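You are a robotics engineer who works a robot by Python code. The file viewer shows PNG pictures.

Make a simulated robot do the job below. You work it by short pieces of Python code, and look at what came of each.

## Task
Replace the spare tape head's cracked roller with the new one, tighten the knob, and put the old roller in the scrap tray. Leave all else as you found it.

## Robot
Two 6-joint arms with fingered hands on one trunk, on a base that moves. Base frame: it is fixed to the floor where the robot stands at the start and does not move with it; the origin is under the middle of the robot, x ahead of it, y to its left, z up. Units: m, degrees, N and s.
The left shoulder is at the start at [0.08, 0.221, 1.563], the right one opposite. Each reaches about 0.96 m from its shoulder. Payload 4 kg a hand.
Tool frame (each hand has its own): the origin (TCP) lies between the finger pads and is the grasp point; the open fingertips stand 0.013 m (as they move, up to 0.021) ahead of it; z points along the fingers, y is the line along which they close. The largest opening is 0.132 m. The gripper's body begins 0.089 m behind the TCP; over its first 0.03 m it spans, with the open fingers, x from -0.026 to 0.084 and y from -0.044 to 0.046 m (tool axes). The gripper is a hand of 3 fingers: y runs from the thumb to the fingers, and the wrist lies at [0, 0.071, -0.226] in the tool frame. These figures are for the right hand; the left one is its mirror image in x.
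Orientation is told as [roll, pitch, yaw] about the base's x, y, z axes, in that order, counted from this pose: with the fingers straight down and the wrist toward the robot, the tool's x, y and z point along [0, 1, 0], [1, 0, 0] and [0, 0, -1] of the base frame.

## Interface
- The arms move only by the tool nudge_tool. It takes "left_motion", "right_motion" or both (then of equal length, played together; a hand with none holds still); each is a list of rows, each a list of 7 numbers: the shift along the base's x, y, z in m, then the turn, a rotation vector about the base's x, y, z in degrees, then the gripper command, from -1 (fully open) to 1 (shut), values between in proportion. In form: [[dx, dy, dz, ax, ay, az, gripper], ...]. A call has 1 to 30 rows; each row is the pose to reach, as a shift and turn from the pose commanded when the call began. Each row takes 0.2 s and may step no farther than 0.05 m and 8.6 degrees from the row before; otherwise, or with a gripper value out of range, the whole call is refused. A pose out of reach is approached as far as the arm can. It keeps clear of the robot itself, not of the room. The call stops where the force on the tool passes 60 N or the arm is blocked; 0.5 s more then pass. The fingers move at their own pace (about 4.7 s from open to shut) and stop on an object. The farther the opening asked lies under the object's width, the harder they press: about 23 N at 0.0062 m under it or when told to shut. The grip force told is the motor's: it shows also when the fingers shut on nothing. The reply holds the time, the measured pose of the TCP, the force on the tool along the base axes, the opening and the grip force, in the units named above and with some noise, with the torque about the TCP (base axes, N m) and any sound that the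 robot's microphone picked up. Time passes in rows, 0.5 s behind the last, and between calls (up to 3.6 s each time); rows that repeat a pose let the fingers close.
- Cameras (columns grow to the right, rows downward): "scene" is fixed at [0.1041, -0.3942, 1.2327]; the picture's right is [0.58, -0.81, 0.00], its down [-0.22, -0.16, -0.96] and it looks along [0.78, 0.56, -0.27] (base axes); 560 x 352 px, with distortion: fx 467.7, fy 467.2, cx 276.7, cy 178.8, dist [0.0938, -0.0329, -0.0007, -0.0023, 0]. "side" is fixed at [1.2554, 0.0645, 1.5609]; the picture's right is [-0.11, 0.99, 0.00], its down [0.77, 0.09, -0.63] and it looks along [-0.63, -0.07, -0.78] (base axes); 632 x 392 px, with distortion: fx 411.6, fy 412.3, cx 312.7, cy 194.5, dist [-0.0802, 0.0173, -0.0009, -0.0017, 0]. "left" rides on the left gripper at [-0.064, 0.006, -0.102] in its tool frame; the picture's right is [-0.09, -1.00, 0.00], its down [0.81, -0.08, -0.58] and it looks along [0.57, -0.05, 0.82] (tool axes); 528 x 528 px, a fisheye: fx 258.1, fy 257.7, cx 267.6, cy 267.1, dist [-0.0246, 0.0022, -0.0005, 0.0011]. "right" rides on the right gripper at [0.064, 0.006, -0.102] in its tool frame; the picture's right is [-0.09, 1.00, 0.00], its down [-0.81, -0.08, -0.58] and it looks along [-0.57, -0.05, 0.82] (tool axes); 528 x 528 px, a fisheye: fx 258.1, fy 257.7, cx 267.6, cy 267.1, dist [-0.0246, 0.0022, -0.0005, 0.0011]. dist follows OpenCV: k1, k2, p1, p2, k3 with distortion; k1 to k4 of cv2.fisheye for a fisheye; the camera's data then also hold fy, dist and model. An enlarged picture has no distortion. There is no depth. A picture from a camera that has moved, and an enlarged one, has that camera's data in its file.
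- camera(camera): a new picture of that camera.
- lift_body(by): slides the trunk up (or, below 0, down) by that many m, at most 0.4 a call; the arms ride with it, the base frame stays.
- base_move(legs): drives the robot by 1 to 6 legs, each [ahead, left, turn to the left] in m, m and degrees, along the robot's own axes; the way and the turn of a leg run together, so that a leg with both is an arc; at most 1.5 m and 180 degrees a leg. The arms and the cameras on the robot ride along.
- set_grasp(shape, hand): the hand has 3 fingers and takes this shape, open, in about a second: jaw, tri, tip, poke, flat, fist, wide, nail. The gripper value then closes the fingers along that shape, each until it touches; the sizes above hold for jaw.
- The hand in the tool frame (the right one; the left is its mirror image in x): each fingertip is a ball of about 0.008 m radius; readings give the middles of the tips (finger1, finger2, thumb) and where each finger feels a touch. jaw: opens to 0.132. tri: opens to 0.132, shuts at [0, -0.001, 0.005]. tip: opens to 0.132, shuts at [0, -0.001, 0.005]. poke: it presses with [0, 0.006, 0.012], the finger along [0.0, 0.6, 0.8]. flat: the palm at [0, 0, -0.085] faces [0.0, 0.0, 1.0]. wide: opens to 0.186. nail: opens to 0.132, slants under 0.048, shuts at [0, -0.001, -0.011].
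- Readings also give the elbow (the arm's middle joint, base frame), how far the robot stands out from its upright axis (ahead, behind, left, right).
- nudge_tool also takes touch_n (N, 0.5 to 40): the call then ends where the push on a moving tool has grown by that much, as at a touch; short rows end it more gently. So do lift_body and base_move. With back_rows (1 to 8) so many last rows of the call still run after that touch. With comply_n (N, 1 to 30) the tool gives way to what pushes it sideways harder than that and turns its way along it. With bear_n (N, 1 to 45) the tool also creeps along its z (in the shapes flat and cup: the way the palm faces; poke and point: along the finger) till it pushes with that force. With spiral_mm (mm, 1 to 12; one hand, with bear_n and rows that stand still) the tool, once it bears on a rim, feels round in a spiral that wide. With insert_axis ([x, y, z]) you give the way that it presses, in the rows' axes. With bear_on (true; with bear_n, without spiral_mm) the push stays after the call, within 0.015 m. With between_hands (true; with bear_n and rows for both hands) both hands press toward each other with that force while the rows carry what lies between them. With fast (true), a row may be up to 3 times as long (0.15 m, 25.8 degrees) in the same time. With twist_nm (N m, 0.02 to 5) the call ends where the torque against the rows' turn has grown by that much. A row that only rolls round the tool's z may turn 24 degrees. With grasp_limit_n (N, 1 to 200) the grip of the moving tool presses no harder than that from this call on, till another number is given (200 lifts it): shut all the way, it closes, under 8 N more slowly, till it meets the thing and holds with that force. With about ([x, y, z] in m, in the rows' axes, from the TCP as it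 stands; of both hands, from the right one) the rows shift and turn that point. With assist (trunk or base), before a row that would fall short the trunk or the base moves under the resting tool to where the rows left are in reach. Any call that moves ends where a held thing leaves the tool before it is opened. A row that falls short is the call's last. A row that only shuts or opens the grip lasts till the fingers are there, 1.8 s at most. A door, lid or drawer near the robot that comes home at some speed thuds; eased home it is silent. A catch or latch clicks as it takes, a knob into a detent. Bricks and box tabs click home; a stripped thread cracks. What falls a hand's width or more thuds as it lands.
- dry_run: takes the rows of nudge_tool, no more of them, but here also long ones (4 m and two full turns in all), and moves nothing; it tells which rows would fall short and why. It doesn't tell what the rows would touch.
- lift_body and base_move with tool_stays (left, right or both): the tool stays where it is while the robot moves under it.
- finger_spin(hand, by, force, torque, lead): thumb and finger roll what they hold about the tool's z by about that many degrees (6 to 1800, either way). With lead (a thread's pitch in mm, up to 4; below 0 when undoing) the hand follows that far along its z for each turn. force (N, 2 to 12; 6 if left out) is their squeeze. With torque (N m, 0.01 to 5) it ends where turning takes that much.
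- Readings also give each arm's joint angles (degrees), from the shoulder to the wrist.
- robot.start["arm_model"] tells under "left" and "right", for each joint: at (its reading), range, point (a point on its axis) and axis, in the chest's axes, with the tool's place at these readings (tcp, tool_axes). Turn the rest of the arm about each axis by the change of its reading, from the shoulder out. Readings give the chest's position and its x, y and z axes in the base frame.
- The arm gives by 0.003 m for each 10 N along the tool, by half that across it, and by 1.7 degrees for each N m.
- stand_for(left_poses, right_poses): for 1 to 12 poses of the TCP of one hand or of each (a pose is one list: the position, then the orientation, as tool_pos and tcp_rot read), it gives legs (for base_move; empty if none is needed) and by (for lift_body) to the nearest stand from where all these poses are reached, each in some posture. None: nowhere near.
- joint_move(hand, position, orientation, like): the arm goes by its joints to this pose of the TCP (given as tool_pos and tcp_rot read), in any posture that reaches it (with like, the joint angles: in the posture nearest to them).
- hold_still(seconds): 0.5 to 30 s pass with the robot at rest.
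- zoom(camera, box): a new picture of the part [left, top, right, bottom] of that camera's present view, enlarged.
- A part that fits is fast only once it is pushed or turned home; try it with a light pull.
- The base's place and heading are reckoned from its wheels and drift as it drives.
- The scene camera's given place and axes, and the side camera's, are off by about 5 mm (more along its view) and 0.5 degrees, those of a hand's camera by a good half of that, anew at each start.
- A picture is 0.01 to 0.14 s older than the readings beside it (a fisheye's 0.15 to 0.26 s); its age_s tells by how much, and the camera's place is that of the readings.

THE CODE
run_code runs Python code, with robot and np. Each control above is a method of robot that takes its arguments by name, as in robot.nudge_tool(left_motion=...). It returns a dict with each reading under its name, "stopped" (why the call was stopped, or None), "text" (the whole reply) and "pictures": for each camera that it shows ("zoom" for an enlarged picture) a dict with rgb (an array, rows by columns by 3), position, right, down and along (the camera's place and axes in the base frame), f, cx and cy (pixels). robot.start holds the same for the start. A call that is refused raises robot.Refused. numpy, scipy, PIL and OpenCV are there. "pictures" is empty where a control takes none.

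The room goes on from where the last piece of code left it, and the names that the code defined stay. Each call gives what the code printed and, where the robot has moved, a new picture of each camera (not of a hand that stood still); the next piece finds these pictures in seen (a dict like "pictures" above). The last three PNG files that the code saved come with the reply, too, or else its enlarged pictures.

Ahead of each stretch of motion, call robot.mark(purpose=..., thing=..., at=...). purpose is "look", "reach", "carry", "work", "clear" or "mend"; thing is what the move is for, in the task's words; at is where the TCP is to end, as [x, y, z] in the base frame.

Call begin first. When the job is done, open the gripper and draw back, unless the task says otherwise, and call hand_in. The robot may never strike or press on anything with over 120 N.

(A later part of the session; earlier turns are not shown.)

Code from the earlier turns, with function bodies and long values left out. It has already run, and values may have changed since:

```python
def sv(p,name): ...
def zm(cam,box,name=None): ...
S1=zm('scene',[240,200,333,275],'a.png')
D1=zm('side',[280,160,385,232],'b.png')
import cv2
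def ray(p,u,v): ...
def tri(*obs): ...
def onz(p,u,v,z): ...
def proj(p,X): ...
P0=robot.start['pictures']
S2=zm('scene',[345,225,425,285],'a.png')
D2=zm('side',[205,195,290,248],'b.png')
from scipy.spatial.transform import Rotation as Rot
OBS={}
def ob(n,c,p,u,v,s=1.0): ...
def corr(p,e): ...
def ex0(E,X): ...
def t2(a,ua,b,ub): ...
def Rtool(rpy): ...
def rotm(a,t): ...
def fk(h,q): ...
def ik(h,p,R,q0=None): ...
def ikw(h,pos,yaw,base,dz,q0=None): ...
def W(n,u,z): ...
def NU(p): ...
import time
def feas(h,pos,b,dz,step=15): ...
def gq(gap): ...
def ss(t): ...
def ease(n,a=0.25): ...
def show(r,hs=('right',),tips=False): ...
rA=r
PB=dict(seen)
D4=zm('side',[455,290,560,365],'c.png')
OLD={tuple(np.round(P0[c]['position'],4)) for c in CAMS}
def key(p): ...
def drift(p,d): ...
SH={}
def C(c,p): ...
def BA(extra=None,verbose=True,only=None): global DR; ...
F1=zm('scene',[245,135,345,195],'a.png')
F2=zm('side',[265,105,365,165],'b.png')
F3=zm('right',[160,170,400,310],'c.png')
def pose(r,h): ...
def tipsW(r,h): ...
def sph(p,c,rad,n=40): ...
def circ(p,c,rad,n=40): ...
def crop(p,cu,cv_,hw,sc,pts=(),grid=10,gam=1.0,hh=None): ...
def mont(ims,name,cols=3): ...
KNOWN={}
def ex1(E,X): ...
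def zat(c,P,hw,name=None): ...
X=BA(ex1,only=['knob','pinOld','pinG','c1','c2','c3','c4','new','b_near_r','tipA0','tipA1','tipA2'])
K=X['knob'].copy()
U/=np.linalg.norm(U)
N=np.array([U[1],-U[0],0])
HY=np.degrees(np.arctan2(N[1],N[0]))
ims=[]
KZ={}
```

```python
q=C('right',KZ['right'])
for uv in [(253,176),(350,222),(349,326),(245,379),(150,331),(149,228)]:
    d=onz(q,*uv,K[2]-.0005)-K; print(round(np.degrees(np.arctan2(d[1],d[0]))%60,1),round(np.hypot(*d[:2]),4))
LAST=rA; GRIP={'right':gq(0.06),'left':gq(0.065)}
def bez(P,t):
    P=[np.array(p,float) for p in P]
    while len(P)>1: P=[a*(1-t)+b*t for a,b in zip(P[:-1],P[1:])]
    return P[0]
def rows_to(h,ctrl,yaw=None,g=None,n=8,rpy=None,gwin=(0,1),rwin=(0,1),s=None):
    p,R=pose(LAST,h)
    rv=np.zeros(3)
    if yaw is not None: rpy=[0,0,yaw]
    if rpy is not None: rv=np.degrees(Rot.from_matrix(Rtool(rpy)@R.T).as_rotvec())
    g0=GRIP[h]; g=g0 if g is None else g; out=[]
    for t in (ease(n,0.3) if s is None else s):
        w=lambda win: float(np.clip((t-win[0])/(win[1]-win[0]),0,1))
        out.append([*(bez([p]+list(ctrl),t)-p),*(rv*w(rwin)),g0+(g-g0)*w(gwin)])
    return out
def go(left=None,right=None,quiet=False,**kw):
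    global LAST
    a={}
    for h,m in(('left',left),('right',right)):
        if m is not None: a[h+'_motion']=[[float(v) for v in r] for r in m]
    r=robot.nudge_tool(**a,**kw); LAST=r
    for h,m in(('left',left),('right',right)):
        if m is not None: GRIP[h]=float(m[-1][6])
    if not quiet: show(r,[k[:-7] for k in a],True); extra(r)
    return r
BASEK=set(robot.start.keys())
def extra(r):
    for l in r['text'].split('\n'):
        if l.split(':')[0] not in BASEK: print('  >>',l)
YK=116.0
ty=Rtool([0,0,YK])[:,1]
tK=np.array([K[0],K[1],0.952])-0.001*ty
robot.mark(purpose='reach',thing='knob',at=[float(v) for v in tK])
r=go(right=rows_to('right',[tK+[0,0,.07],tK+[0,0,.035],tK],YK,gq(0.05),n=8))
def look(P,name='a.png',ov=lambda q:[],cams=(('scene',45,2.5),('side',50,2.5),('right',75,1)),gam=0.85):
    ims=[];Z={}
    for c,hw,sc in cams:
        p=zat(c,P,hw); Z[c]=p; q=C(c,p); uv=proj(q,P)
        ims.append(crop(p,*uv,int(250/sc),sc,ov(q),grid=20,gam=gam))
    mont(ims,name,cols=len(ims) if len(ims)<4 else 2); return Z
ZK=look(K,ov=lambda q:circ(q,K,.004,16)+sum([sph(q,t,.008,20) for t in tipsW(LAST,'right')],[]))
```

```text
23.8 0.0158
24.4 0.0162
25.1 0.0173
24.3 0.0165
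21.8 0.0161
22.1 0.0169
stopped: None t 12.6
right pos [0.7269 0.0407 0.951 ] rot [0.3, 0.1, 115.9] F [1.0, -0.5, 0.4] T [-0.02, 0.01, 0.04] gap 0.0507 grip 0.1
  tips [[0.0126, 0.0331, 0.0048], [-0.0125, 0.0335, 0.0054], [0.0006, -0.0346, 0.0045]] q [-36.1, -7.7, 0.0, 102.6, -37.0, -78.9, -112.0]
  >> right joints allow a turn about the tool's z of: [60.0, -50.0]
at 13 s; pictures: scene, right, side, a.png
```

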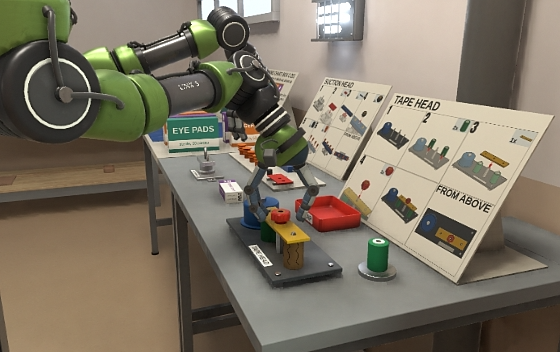

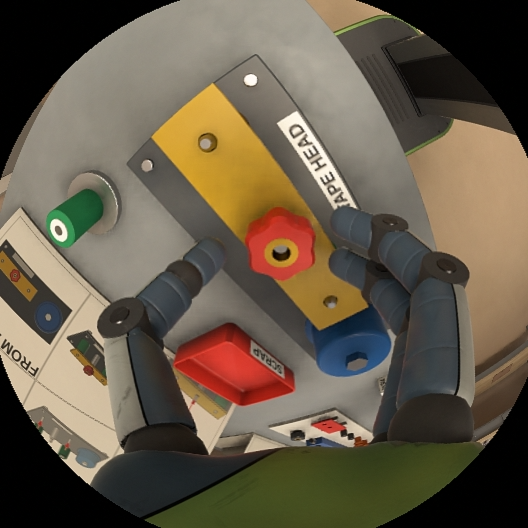

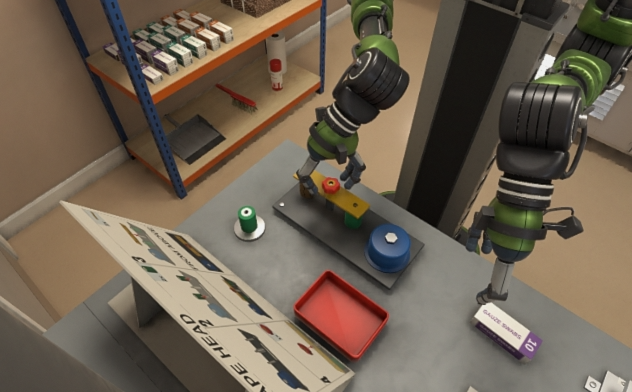

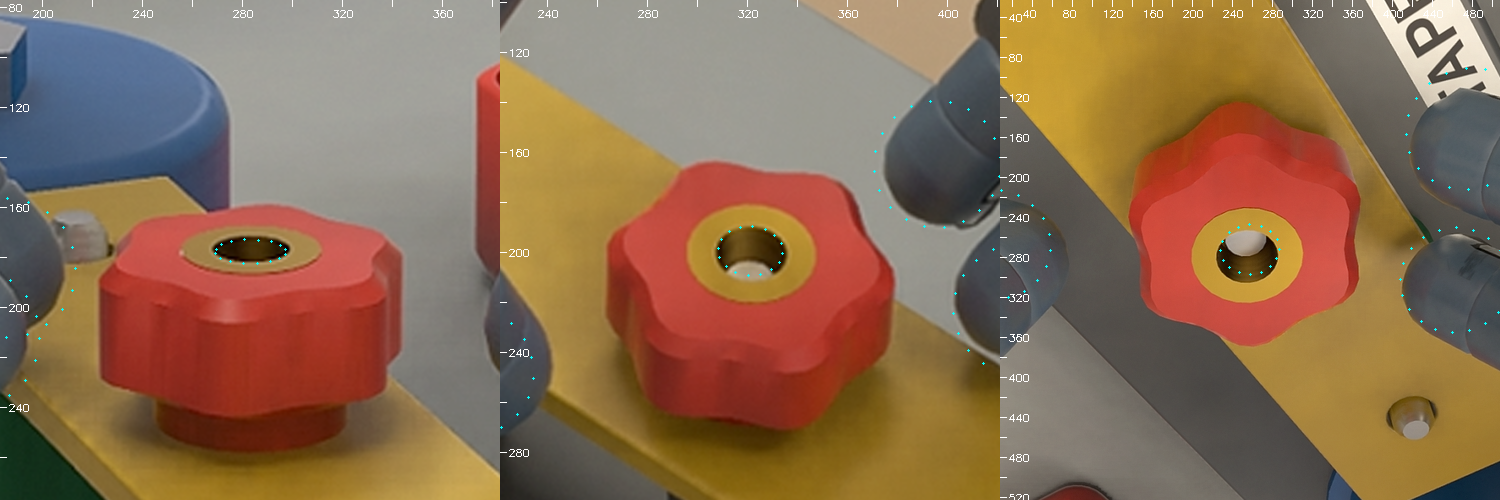

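```python
rB=LAST
for i in range(4):
    z=robot.camera(camera='right'); print(z['pictures']['right']['position'],z['pictures']['right']['along'],[k for k in z.keys()][:6])
R4=zm('right',[120,45,300,200],'a.png'); R5=zm('right',[280,270,400,390],'b.png'); R6=zm('right',[35,165,130,260])
ims=[]
for n,p in [('pinOld',R4),('c1',R4),('c2',R4),('screw',R4),('screw2',R4),('pinG',R5),('c3',R5),('c4',R5),('hex',R5),('new',R6),('knob',ZK['right']),('knob',ZK['scene'])]:
    uv=proj(C('right' if p['rgb'].shape[0]==528 else 'scene',p),X[n]); print(n,uv.round(1)); ims.append(crop(p,*uv,40,4,[uv]))
mont(ims,'c.png',4)
```

```text
[0.6682 0.0182 1.0542] [ 0.537   0.1996 -0.8196] ['stopped', 'text', 'taken', 'pictures']
[0.6682 0.0182 1.0542] [ 0.537   0.1996 -0.8196] ['stopped', 'text', 'taken', 'pictures']
[0.6682 0.0182 1.0542] [ 0.537   0.1996 -0.8196] ['stopped', 'text', 'taken', 'pictures']
[0.6682 0.0182 1.0542] [ 0.537   0.1996 -0.8196] ['stopped', 'text', 'taken', 'pictures']
pinOld [317.9 398.4]
c1 [319.4 228.4]
c2 [194.7 365. ]
screw [198.4 439. ]
screw2 [404.1 233.2]
pinG [198. 133.]
c3 [348.  142.8]
c4 [151.8 226.1]
hex [312.8 378.3]
new [203.7 346. ]
knob [257.5 272.6]
knob [283.1 177.5]
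at 13 s; pictures: a.png, b.png, c.png
```

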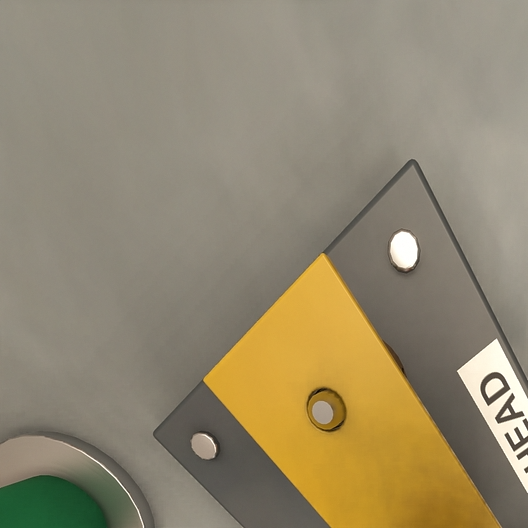

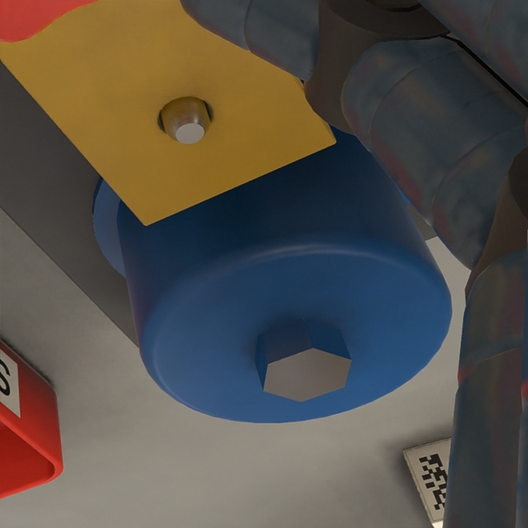

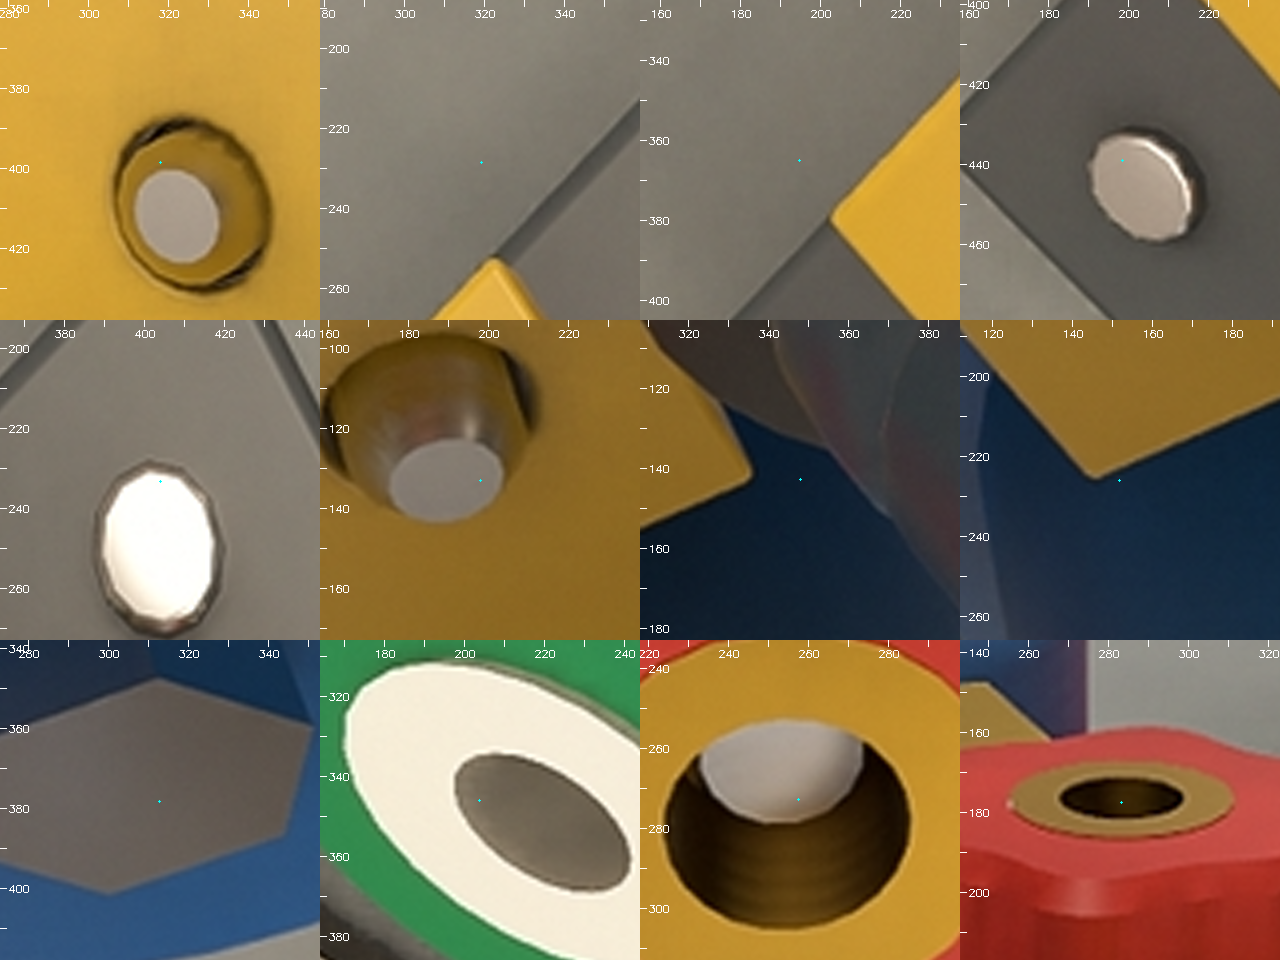

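```python
for n,p,uv,s in [('pinOld',R4,(322,412),1),('c1',R4,(324,254),2),('c2',R4,(203,379),1.5),('screw',R4,(203.5,446),1.5),('screw2',R4,(404,250),1.5),('pinG',R5,(189.3,132.8),1),('c3',R5,(335.5,142.5),2),('c4',R5,(145.5,225.5),2),('hex',R5,(306.5,374.5),2),('new',R6,(219.5,351.5),1.5),('knob',ZK['right'],(255,279),1)]: ob(n,'right',p,*uv,s)
OBS['knob']=[o for o in OBS['knob'] if o[0]!='scene']; ob('knob','scene',ZK['scene'],283,176.3,1)
print(R4['position'],ZK['right']['position'],rB['pictures']['right']['position'] if rB['pictures'] else None)
X=BA(ex1,only=['knob','pinOld','pinG','c1','c2','c3','c4','new','b_near_r','tipA0','tipA1','tipA2']); print(KNOWN)
for k,v in SH.items(): print(k,v)
CAMT={'right':np.array([0.064,0.006,-0.102]),'left':np.array([-0.064,0.006,-0.102])}
for h in('left','right'):
    for r_,p in ((robot.start,P0[h]),(rA,PB[h]))+(((rB,ZK['right']),(rB,R4)) if h=='right' else ()):
        t,R=pose(r_,h); print(h,R.T@(p['position']-t),R.T@p['right'],R.T@p['along'])
```

```text
[0.6682 0.0182 1.0542] [0.6682 0.0182 1.0542] None
drift [-0.0076 -0.0048 -0.3908] [0.002  0.002  0.2532]
scene [ 0.0008 -0.0004 -0.0055 -0.1865 -0.0805  0.0067] [0.003  0.0022 0.0028 0.1523 0.1944 0.1693]
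side [ 0.0054  0.0001 -0.0007 -0.0785  0.1121  0.1692] [0.0035 0.0032 0.0018 0.2219 0.2222 0.1843]
left [-0.002   0.0008  0.0043 -0.0877 -0.1914  0.1301] [0.0014 0.0016 0.001  0.1719 0.1876 0.222 ]
right [-0.0023 -0.0011  0.0008 -0.5199 -0.4775 -0.1185] [0.0006 0.0007 0.001  0.1881 0.1819 0.1734]
knob [0.7248 0.0426 0.9543] [0.5 0.5 0.6] [('si', 0.9), ('ri', 0.1), ('ri', 0.3), ('sc', 0.7)]
pinOld [ 0.6913 -0.0069  0.9378] [0.5 0.5 0.6] [('sc', 1.2), ('si', 0.5), ('ri', 0.7), ('ri', 0.4)]
pinG [0.7594 0.0924 0.9377] [0.7 0.5 0.6] [('sc', 0.7), ('si', 0.6), ('le', 0.4), ('ri', 0.2), ('ri', 0.4)]
c1 [ 0.6626 -0.0135  0.9331] [0.6 0.6 0.6] [('sc', 0.3), ('si', 1.1), ('ri', 1.2), ('ri', 2.4)]
c2 [ 0.6953 -0.0361  0.9332] [0.6 0.6 0.6] [('sc', 1.3), ('si', 1.3), ('ri', 0.6), ('ri', 0.1)]
c3 [0.7554 0.1217 0.9332] [0.7 0.6 0.6] [('sc', 0.9), ('si', 0.6), ('le', 1.3), ('ri', 0.6)]
c4 [0.7883 0.0995 0.9333] [0.7 0.6 0.6] [('sc', 0.8), ('si', 0.1), ('le', 1.4), ('ri', 0.9), ('ri', 0.5)]
new [ 0.7845 -0.1173  0.9174] [0.7 0.8 0.7] [('sc', 1.5), ('si', 1.2), ('ri', 0.8), ('ri', 0.6), ('le', 0.5), ('ri', 0.8)]
b_near_r [ 0.7338 -0.0772  0.8753] [0.8 0.8 0.9] [('sc', 1.1), ('si', 0.7), ('ri', 4.7), ('ri', 0.8)]
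tipA0 [0.6805 0.0354 1.0379] [0.4 0.4 0.4] [('sc', 1.2), ('si', 1.1), ('ri', 2.7)]
tipA1 [0.7012 0.0455 1.0373] [0.4 0.4 0.5] [('sc', 1.3), ('si', 1.2), ('ri', 2.5)]
tipA2 [ 0.7249 -0.0299  1.0384] [0.5 0.5 0.5] [('sc', 0.8), ('si', 1.5), ('ri', 0.8)]
{'tipA0': array([0.6802, 0.0349, 1.0378]), 'tipA1': array([0.7013, 0.0453, 1.0369]), 'tipA2': array([ 0.7248, -0.0294,  1.0389])}
('right', (np.float64(0.6488), np.float64(-0.0183), np.float64(1.1438))) [-0.0001  0.0001  0.0014 -0.1039 -0.0396 -0.0265]
('left', (np.float64(0.6494), np.float64(0.1654), np.float64(1.0985))) [-0.      0.0001 -0.     -0.0143  0.0043 -0.0141]
('right', (np.float64(0.6512), np.float64(-0.1593), np.float64(1.0997))) [-0.      0.0001  0.0001 -0.003  -0.0266  0.0182]
('left', (np.float64(0.9383), np.float64(0.3366), np.float64(1.1444))) [-0.     -0.0001  0.0001  0.0046 -0.0247  0.0285]
('right', (np.float64(0.6682), np.float64(0.0182), np.float64(1.0542))) [ 0.     -0.0002 -0.0023  0.0533  0.0239 -0.0048]
left [-0.0641  0.0057 -0.1006] [-0.0913 -0.9958  0.0002] [ 0.5727 -0.0523  0.8181]
left [-0.065   0.0057 -0.1019] [-0.0903 -0.9959  0.0005] [ 0.5736 -0.0516  0.8174]
right [ 0.0635  0.0072 -0.1017] [-0.0915  0.9958  0.0005] [-0.5732 -0.0531  0.8178]
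right [ 0.0637  0.0043 -0.1011] [-0.0922  0.9958 -0.003 ] [-0.5717 -0.0505  0.8189]
right [ 0.0632  0.0052 -0.1029] [-0.0928  0.9957 -0.    ] [-0.5745 -0.0536  0.8167]
right [ 0.0632  0.0052 -0.1029] [-0.0928  0.9957 -0.    ] [-0.5745 -0.0536  0.8167]
at 13 s; pictures: none, as the robot has not moved
```

```python
def tipcrops(h,Z,name='a.png',r=None):
    ims=[]
    for c,p in Z.items():
        q=C(c,p)
        for t in tipsW(r or LAST,h):
            uv=proj(q,t); hw=50 if c in('scene','side') else 67
            ims.append(crop(p,*uv,hw,4 if hw==50 else 3,sph(q,t,.0084)+[uv],gam=0.7)); print(c,uv.round(1),end='; ')
    mont(ims,name)
ZB={'scene':ZK['scene'],'side':ZK['side'],'right':zm('right',[170,170,390,320])}
tipcrops('right',ZB)
```

```text
scene [169.1 212. ]; scene [184.5 184.1]; scene [413.5 209.7]; side [396.1 163.8]; side [428.5 221.9]; side [208.8 247.4]; right [396.  214.8]; right [388.6 309.2]; right [ 99.1 287.2];
at 13 s; pictures: a.png
```

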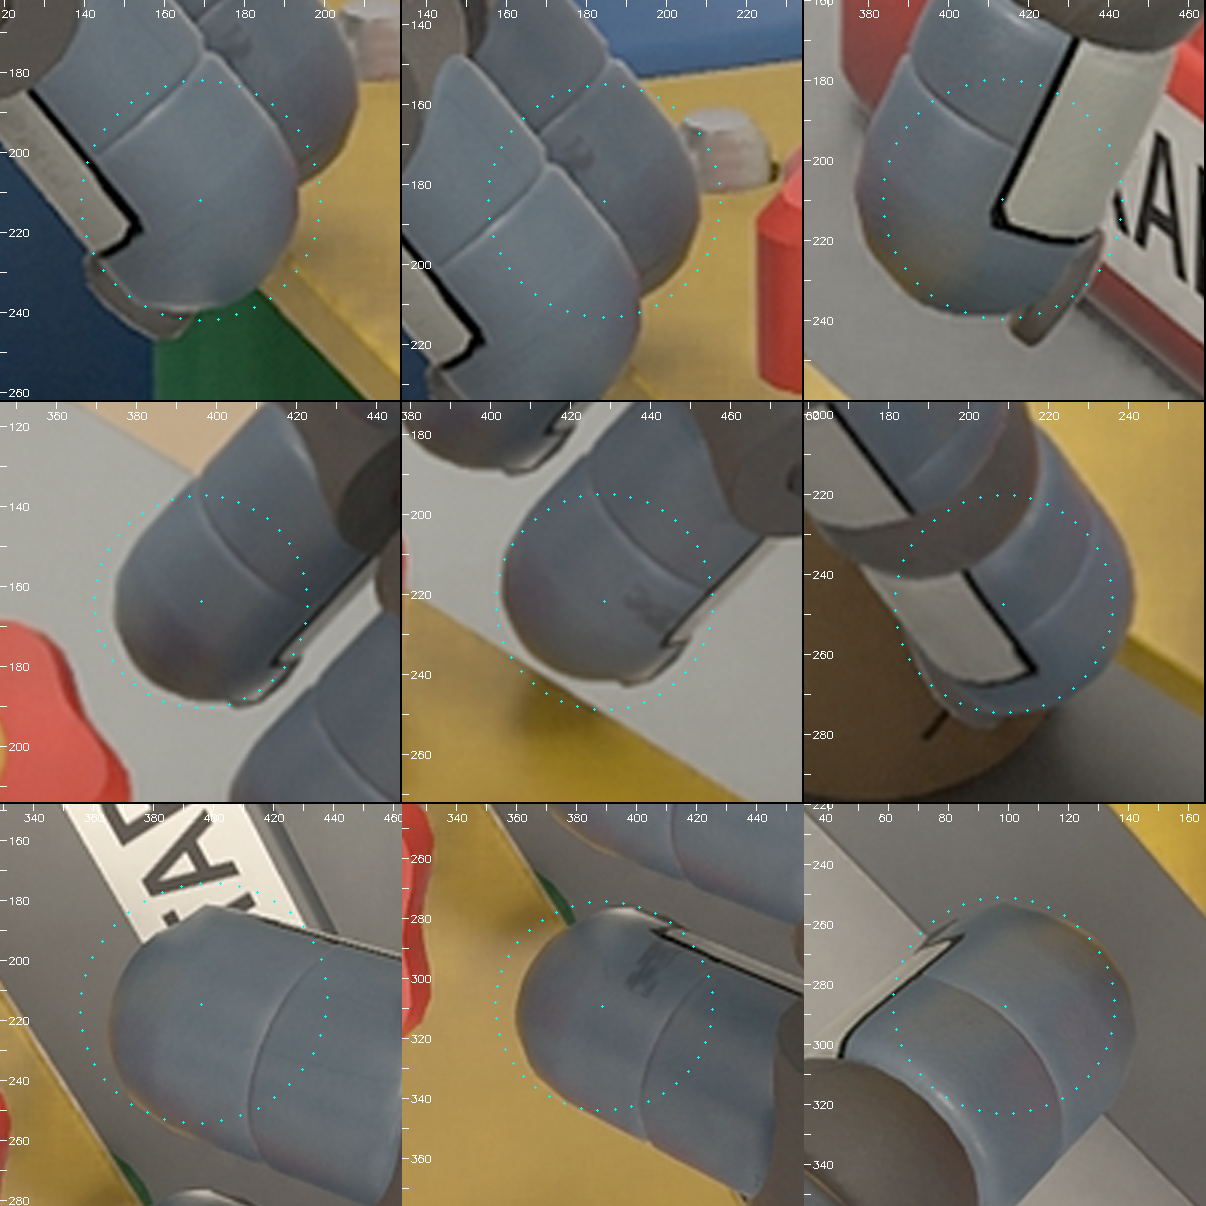

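```python
tb=[]
for a,b,c_ in [((163.5,209.5),(401,162),(405,221)),((179.5,182.5),(430,215.5),(395,310)),((407.5,208),(213.5,247),(105,290))]:
    t,e=tri((C('scene',ZB['scene']),*a),(C('side',ZB['side']),*b),(C('right',ZB['right']),*c_)); tb.append(t); print(t,e)
mid=(tb[0]+tb[1])/4+tb[2]/2; Rk=Rtool([0,0,YK]); dk=Rk.T@(K-mid); print('knob top from tips mid, tool axes',dk)
d=Rk@np.array([dk[0],dk[1]-0.0012,0]); print('shift',d)
if np.linalg.norm(d)<0.003:
    r=go(right=[[*d,0,0,0,gq(0.046)],[*d,0,0,0,gq(0.042)]])
    rK0=r
    robot.mark(purpose='work',thing='knob (unscrew)',at=[float(K[0]),float(K[1]),0.965])
    r=robot.finger_spin(hand='right',by=-360,lead=-1.25,force=8,torque=0.7); LAST=r; show(r,tips=True); extra(r)
ZK1=look(K,ov=lambda q:circ(q,K,.004,16)+[proj(q,X[k]) for k in('c1','c2','c3','c4','pinG','pinOld')])
```

```text
[0.7011 0.0667 0.947 ] [0.39, 0.35, 0.48]
[0.7221 0.0768 0.9467] [0.41, 0.27, 0.44]
[0.7413 0.0109 0.9468] [0.31, 0.15, 0.2]
knob top from tips mid, tool axes [ 0.001   0.002  -0.0073]
shift [-0.0012  0.0003  0.    ]
stopped: None t 13.7
right pos [0.725  0.0411 0.952 ] rot [0.2, 0.1, 115.9] F [0.4, 0.3, 0.5] T [-0.01, -0.02, -0.03] gap 0.0434 grip 0.0
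  tips [[0.0125, 0.0294, 0.0051], [-0.0114, 0.0285, 0.0047], [0.0006, -0.0312, 0.0042]] q [-36.2, -8.0, 0.0, 102.8, -37.0, -78.9, -111.8]
  >> right joints allow a turn about the tool's z of: [60.0, -50.0]
stopped: None t 68.0
right pos [0.7271 0.0433 0.9515] rot [0.0, -0.3, 115.9] F [0.2, -0.1, -0.8] T [0.01, 0.0, -0.02] gap 0.0358 grip 0.1
  tips [[0.0125, 0.0269, 0.0063], [-0.0126, 0.0259, 0.0052], [0.0005, -0.0277, 0.0035]] q [-36.1, -7.8, 0.0, 102.9, -36.5, -79.1, -111.9]
  >> left_mean force: [-0.05, -0.11, -0.28]
  >> right_mean force: [-0.06, -0.34, -0.55]
  >> fingers rolled: -360.0
  >> strokes: 7
at 68 s; pictures: scene, right, side, a.png
```

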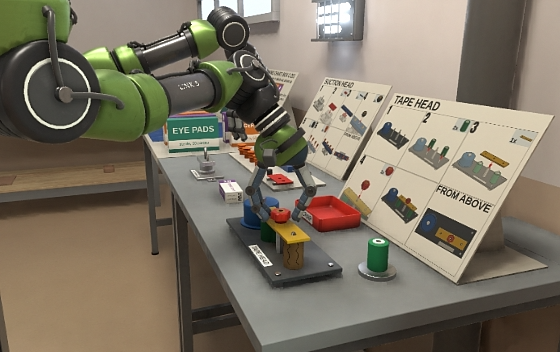

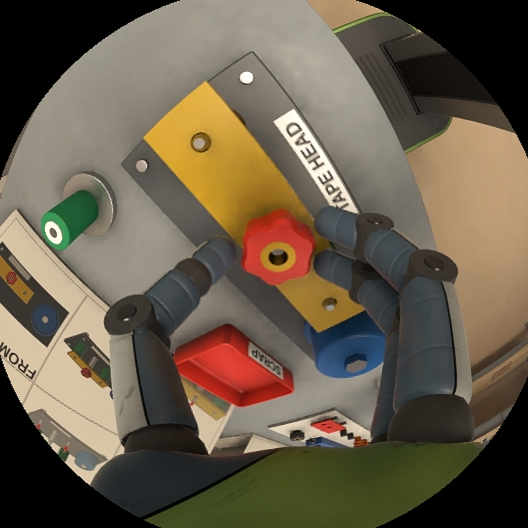

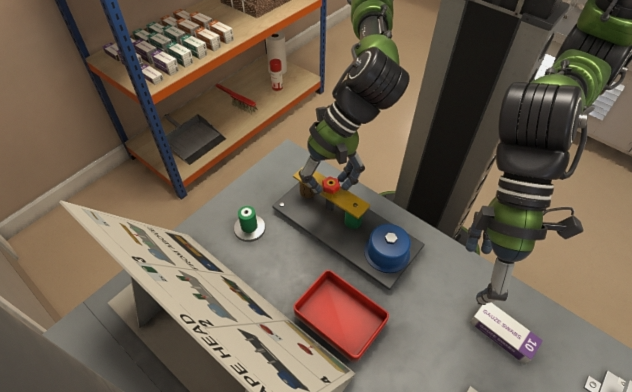

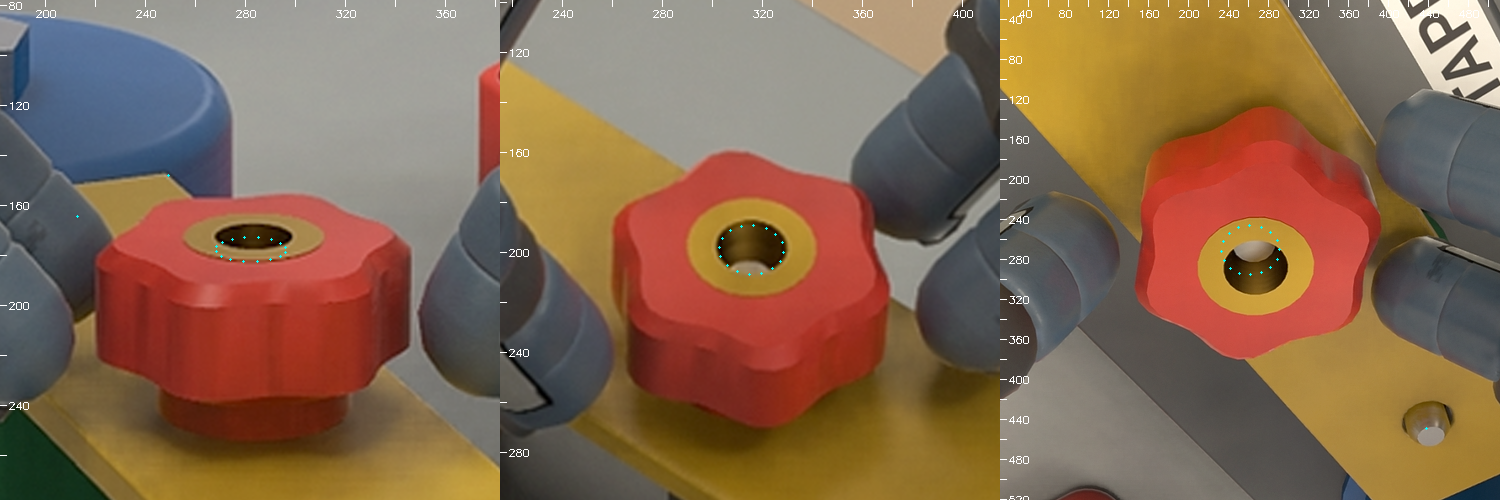

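```python
def brass(p,uv,hw=45):
    im=np.asarray(p['rgb']).astype(float); u0,v0=int(uv[0]),int(uv[1])
    red=(im[...,0]>1.7*im[...,1])&(im[...,2]>0.62*im[...,1])&(im[...,0]>90)
    n,lab,st,cen=cv2.connectedComponentsWithStats((~red).astype(np.uint8),connectivity=4)
    best=min([i for i in range(1,n) if 300<st[i,4]<30000],key=lambda i:np.linalg.norm(cen[i]-uv))
    cs,_=cv2.findContours((lab==best).astype(np.uint8),cv2.RETR_EXTERNAL,cv2.CHAIN_APPROX_NONE)
    return cv2.fitEllipse(max(cs,key=len))
def knobpos(Z,P):
    o=[]
    for c in('scene','side'):
        q=C(c,Z[c]); e=brass(Z[c],proj(q,P)); o.append((q,*e[0]))
    return tri(*o)
k0=knobpos(ZK,K); k1=knobpos(ZK1,K); print(k0,k1,k1[0]-k0[0])
r=robot.finger_spin(hand='right',by=-1080,lead=-1.5,force=6); LAST=r; show(r,tips=True); extra(r)
ZK2=look(K+[0,0,.004],ov=lambda q:circ(q,K,.004,16)+[proj(q,X[k]) for k in('c1','c2','c3','c4','pinG','pinOld')])
k2=knobpos(ZK2,K+[0,0,.005]); print(k2,k2[0]-k0[0])
```

```text
(array([0.7254, 0.0427, 0.9541]), [0.05, 0.05]) (array([0.7254, 0.0427, 0.9553]), [0.04, 0.04]) [-0.      0.      0.0012]
stopped: None t 131.3
right pos [0.7257 0.0424 0.954 ] rot [-0.1, -0.6, 145.0] F [0.2, 0.1, -0.4] T [-0.01, -0.03, 0.04] gap 0.035 grip 0.1
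  tips [[0.0128, 0.0257, 0.0063], [-0.0118, 0.0246, 0.0047], [0.0005, -0.0261, 0.0045]] q [-31.8, -12.0, 0.0, 107.0, -22.9, -62.1, -142.5]
  >> left_mean force: [-0.15, 0.15, 0.18]
  >> right_mean force: [0.6, 0.13, 0.21]
  >> fingers rolled: -450.0
  >> strokes: 8
(array([0.7253, 0.0427, 0.9569]), [0.07, 0.07]) [-0.0001  0.      0.0028]
at 131 s; pictures: scene, right, side, a.png
```

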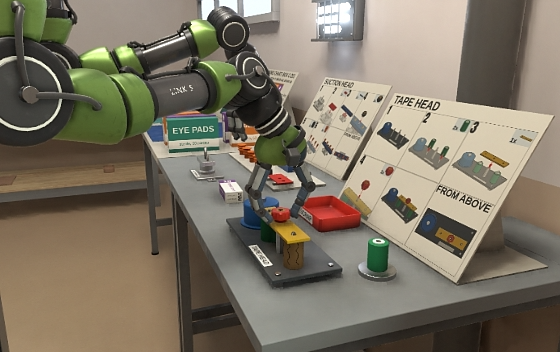

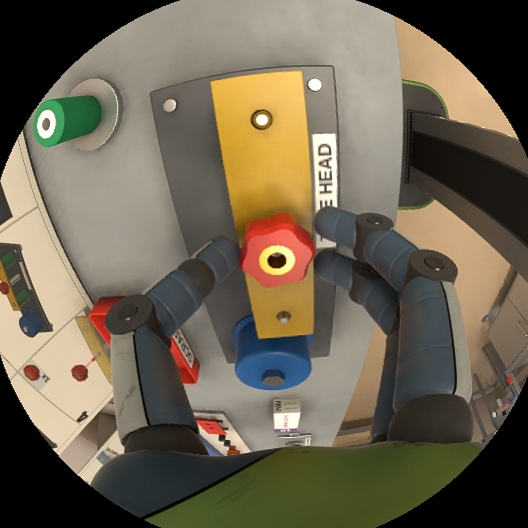

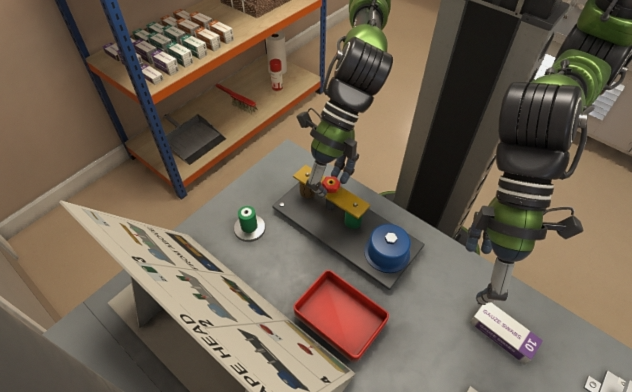

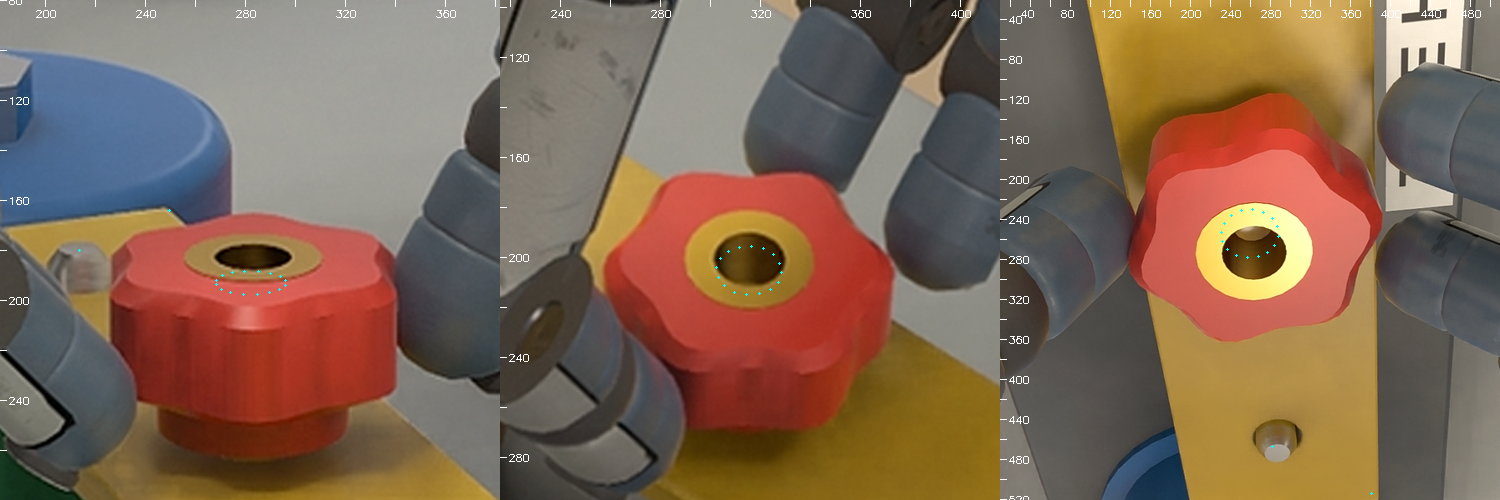

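```python
print(r['text'][-400:])
rC=LAST; RC=robot.camera(camera='right')['pictures']['right']
tot=-810; kk=k2[0]; t0=time.time()
for i in range(3):
    r=robot.finger_spin(hand='right',by=-1800,lead=-1.25,force=6); LAST=r; show(r); extra(r); tot+=r.get('fingers rolled',0)
    ZK2=look(kk+[0,0,.002],ov=lambda q:circ(q,K,.004,16)+[proj(q,X[k]) for k in('c1','c2','c3','c4','pinG','pinOld')])
    try:
        kn=knobpos(ZK2,kk+[0,0,.002]); print(tot,kn,kn[0]-k0[0],time.time()-t0)
    except Exception as e: print(e); break
    if r['stopped'] or kn[0][2]-kk[2]<0.0008 or r['right_grip_force']>1: break
    kk=kn[0]
```

```text
ight_joint angles: [-31.8, -12.0, 0.0, 107.0, -22.9, -62.1, -142.5]
right_elbow: [0.3239, 0.0974, 1.189]
trunk travel left (down, up): [-0.815, 0.025]
robot x, y, heading: [0.4196, 0.3243, -34.3]
stands out: [0.527, 0.29, 0.329, 0.319]
chest position: [0.4238, 0.3222, 1.5617]
chest axes: [[0.827, -0.5622, -0.0013], [0.5622, 0.827, -0.0003], [0.0012, -0.0005, 1.0]]
fingers rolled: -450.0
strokes: 8
stopped: None t 199.3
right pos [0.7257 0.0422 0.9549] rot [-0.1, -0.3, 144.2] F [0.3, -0.3, 0.5] T [0.05, 0.0, -0.04] gap 0.0328 grip 0.0
  >> left_mean force: [-0.14, -0.02, 0.32]
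  >> right_mean force: [-0.17, 1.34, 0.16]
  >> fingers rolled: -480.0
  >> strokes: 8
-1290.0 (array([0.7253, 0.0427, 0.9585]), [0.05, 0.05]) [-0.0001  0.      0.0044] 62.40136790275574
stopped: it has come off its thread and is still held t 224.8
right pos [0.7263 0.0421 0.96  ] rot [0.2, -0.4, 143.9] F [0.5, -0.5, -0.3] T [-0.02, -0.01, 0.01] gap 0.0249 grip 6.4
  >> right_touch: [[0.0103, 0.0145, 0.0045], [-0.0072, 0.0161, 0.0045], [0.001, -0.015, 0.004]]
  >> fingers rolled: -180.0
  >> strokes: 3
-1470.0 (array([0.7247, 0.0425, 0.9639]), [0.04, 0.04]) [-0.0007 -0.0002  0.0098] 88.18174958229065
at 225 s; pictures: scene, right, side, a.png
```

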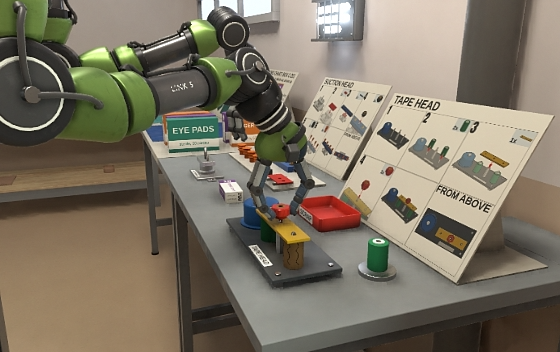

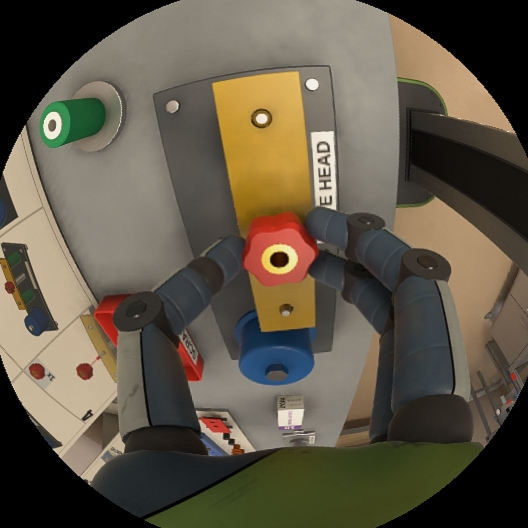

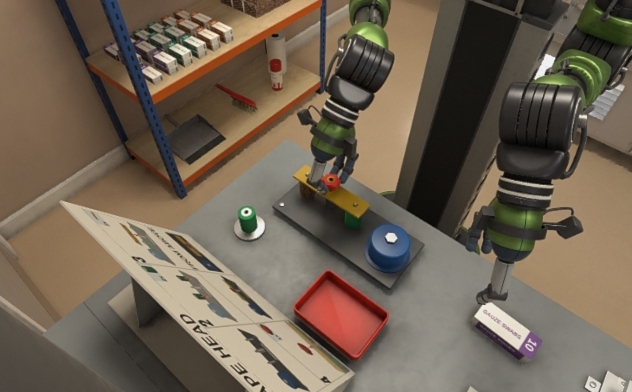

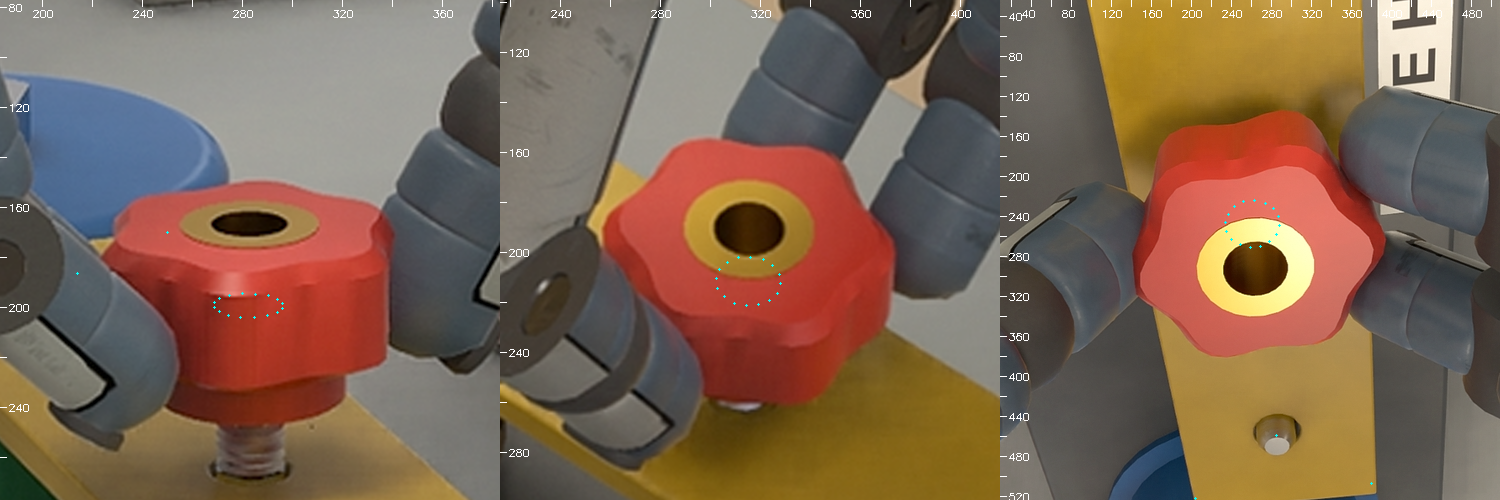

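```python
rOff=LAST; kOff=kn[0]
def path(h,wps,n,yaw=None,g=None,gwin=(0,1),rwin=(0,1),rpy=None,rad=0.03,a=0.3):
    """polyline with rounded corners, eased in arc length"""
    p,R=pose(LAST,h); P=[p]+[np.array(w,float) for w in wps]; pts=[P[0]]
    for i in range(1,len(P)-1):
        d0=P[i-1]-P[i]; d1=P[i+1]-P[i]; l0=np.linalg.norm(d0); l1=np.linalg.norm(d1)
        rr=rad[i-1] if hasattr(rad,'__len__') else rad
        A=P[i]+d0/l0*min(rr,l0*(1 if i==1 else .5)); Bq=P[i]+d1/l1*min(rr,l1*(1 if i==len(P)-2 else .5))
        pts+=[bez([A,P[i],Bq],t) for t in np.linspace(0,1,15)]
    pts.append(P[-1]); pts=np.array(pts); L=np.r_[0,np.cumsum(np.linalg.norm(np.diff(pts,axis=0),axis=1)+1e-9)]
    if yaw is not None: rpy=[0,0,yaw]
    rv=np.zeros(3) if rpy is None else np.degrees(Rot.from_matrix(Rtool(rpy)@R.T).as_rotvec())
    g0=GRIP[h]; g=g0 if g is None else g; out=[]
    for t in ease(n,a):
        w=lambda win: float(np.clip((t-win[0])/(win[1]-win[0]),0,1))
        out.append([*(np.array([np.interp(t*L[-1],L,pts[:,k]) for k in range(3)])-p),*(rv*w(rwin)),g0+(g-g0)*w(gwin)])
    return out
def mark(pu,th,at): robot.mark(purpose=pu,thing=th,at=[float(v) for v in at])
GRIP['right']=1.0
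PK=W(0.035,-0.148,0.885)
mR=path('right',[pose(LAST,'right')[0]+[0,0,.04],[PK[0],PK[1],1.0],PK],18,rad=[0.025,0.05])
YP=HY+180
mL=path('left',[W(0,0.075,1.0)],18,yaw=YP,g=gq(0.058))
d=robot.dry_run(left_motion=mL,right_motion=mR); print(d['text'])
if d['text'].startswith('every row'):
    mark('carry','knob',W(0.035,-0.148,0.874))
    r=go(left=mL,right=mR,grasp_limit_n=8)
Z=look(PK,ov=lambda q:circ(q,[PK[0],PK[1],0.857],.011,16)); print(knobpos(Z,PK+[0,0,.004]))
```

```text
right hand would fall short: row 12, 13 (row 12: joint 6 at its end (1 is at the shoulder); short by 0.012 m and 1.0 degrees; another posture of the arm reaches the last pose; with assist the robot looks for a place from which the rows are in reach)
left fingertips at the last pose, as now bent (base frame): [[0.74, 0.137, 0.994], [0.727, 0.117, 0.994], [0.802, 0.08, 0.996]]
right fingertips at the last pose, as now bent (base frame): [[0.646, -0.096, 0.88], [0.66, -0.076, 0.88], [0.688, -0.111, 0.881]]
Traceback (most recent call last):
  File "code27", line 29, in <module>
    Z=look(PK,ov=lambda q:circ(q,[PK[0],PK[1],0.857],.011,16)); print(knobpos(Z,PK+[0,0,.004]))
                                                                      ~~~~~~~^^^^^^^^^^^^^^^^^
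  File "code25", line 12, in knobpos
    q=C(c,Z[c]); e=brass(Z[c],proj(q,P)); o.append((q,*e[0]))
                   ~~~~~^^^^^^^^^^^^^^^^
  File "code25", line 6, in brass
    best=min([i for i in range(1,n) if 300<st[i,4]<30000],key=lambda i:np.linalg.norm(cen[i]-uv))
ValueError: min() iterable argument is empty
at 225 s; pictures: scene, side, a.png
```

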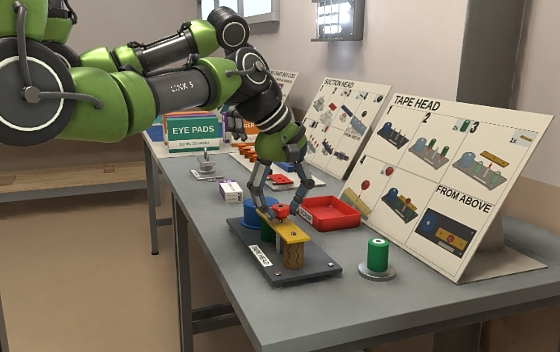

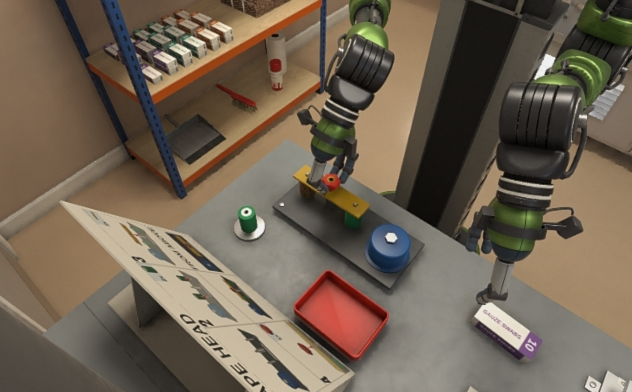

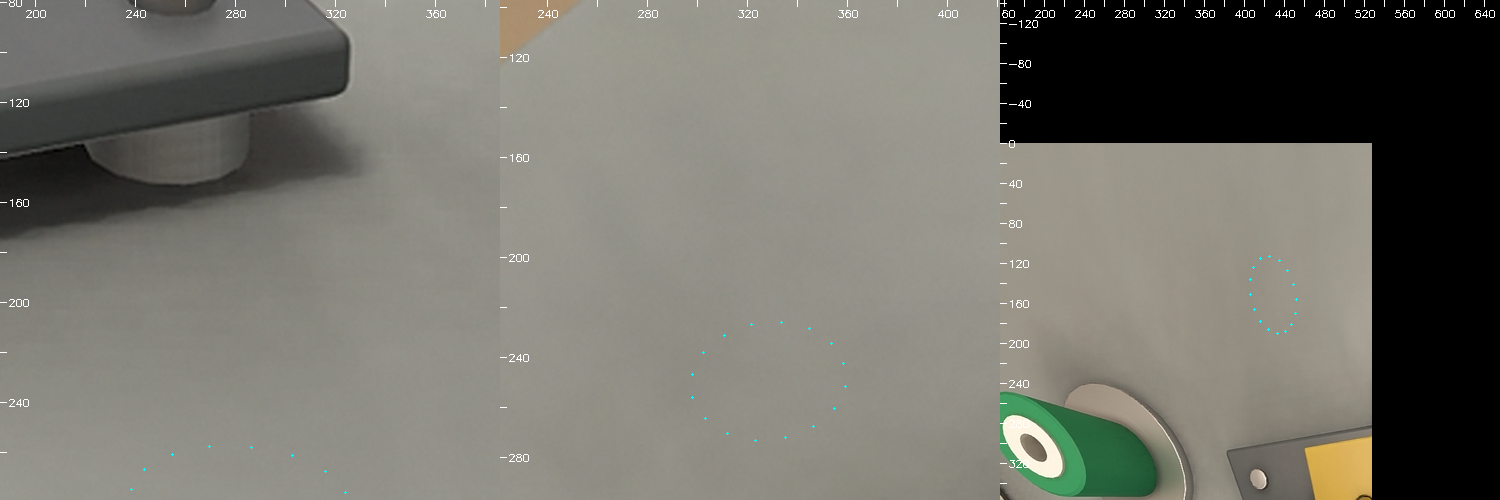

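```python
mR=path('right',[pose(LAST,'right')[0]+[0,0,.04],[PK[0],PK[1],1.0],PK],18,rad=[0.025,0.05],yaw=122,rwin=(0.1,0.7))
def try_go(pu,th,at,left=None,right=None,**kw):
    a={}
    if left is not None: a['left_motion']=left
    if right is not None: a['right_motion']=right
    d=robot.dry_run(**a)
    if not d['text'].startswith('every row'): raise RuntimeError(d['text'])
    mark(pu,th,at); return go(left=left,right=right,**kw)
r=try_go('carry','knob',W(0.035,-0.148,0.874),left=mL,right=mR,grasp_limit_n=8)
Z=look(PK,ov=lambda q:circ(q,[PK[0],PK[1],0.857],.011,16)); print(knobpos(Z,PK+[0,0,.004]))
```

```text
stopped: None t 228.8
left pos [0.7676 0.1041 0.9989] rot [0.0, 0.1, 145.6] F [0.8, 0.3, -0.1] T [0.04, 0.0, 0.0] gap 0.059 grip 0.1
  tips [[-0.0122, 0.0377, 0.0054], [0.0124, 0.0379, 0.0046], [0.0001, -0.0389, 0.0042]] q [-39.1, -7.8, 0.0, 110.6, -25.4, -71.3, -139.7]
right pos [ 0.6711 -0.0982  0.8849] rot [-0.3, 0.1, 122.2] F [-0.1, 0.4, 0.5] T [0.02, 0.01, -0.02] gap 0.0254 grip 7.7
  tips [[0.0117, 0.021, 0.0053], [-0.0119, 0.0211, 0.0061], [-0.0001, -0.0227, 0.0033]] q [-7.6, -11.6, 0.0, 94.9, -25.5, -50.3, -138.0]
  >> right_touch: [[0.0111, 0.0157, 0.005], [-0.0072, 0.0172, 0.0048], [0.0015, -0.0145, 0.0041]]
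  >> left joints allow a turn about the tool's z of: [20.0, -70.0]
  >> right joints allow a turn about the tool's z of: [110.0, -20.0]
(array([ 0.6675, -0.0988,  0.8889]), [0.09, 0.09])
at 229 s; pictures: scene, right, left, side, a.png
```

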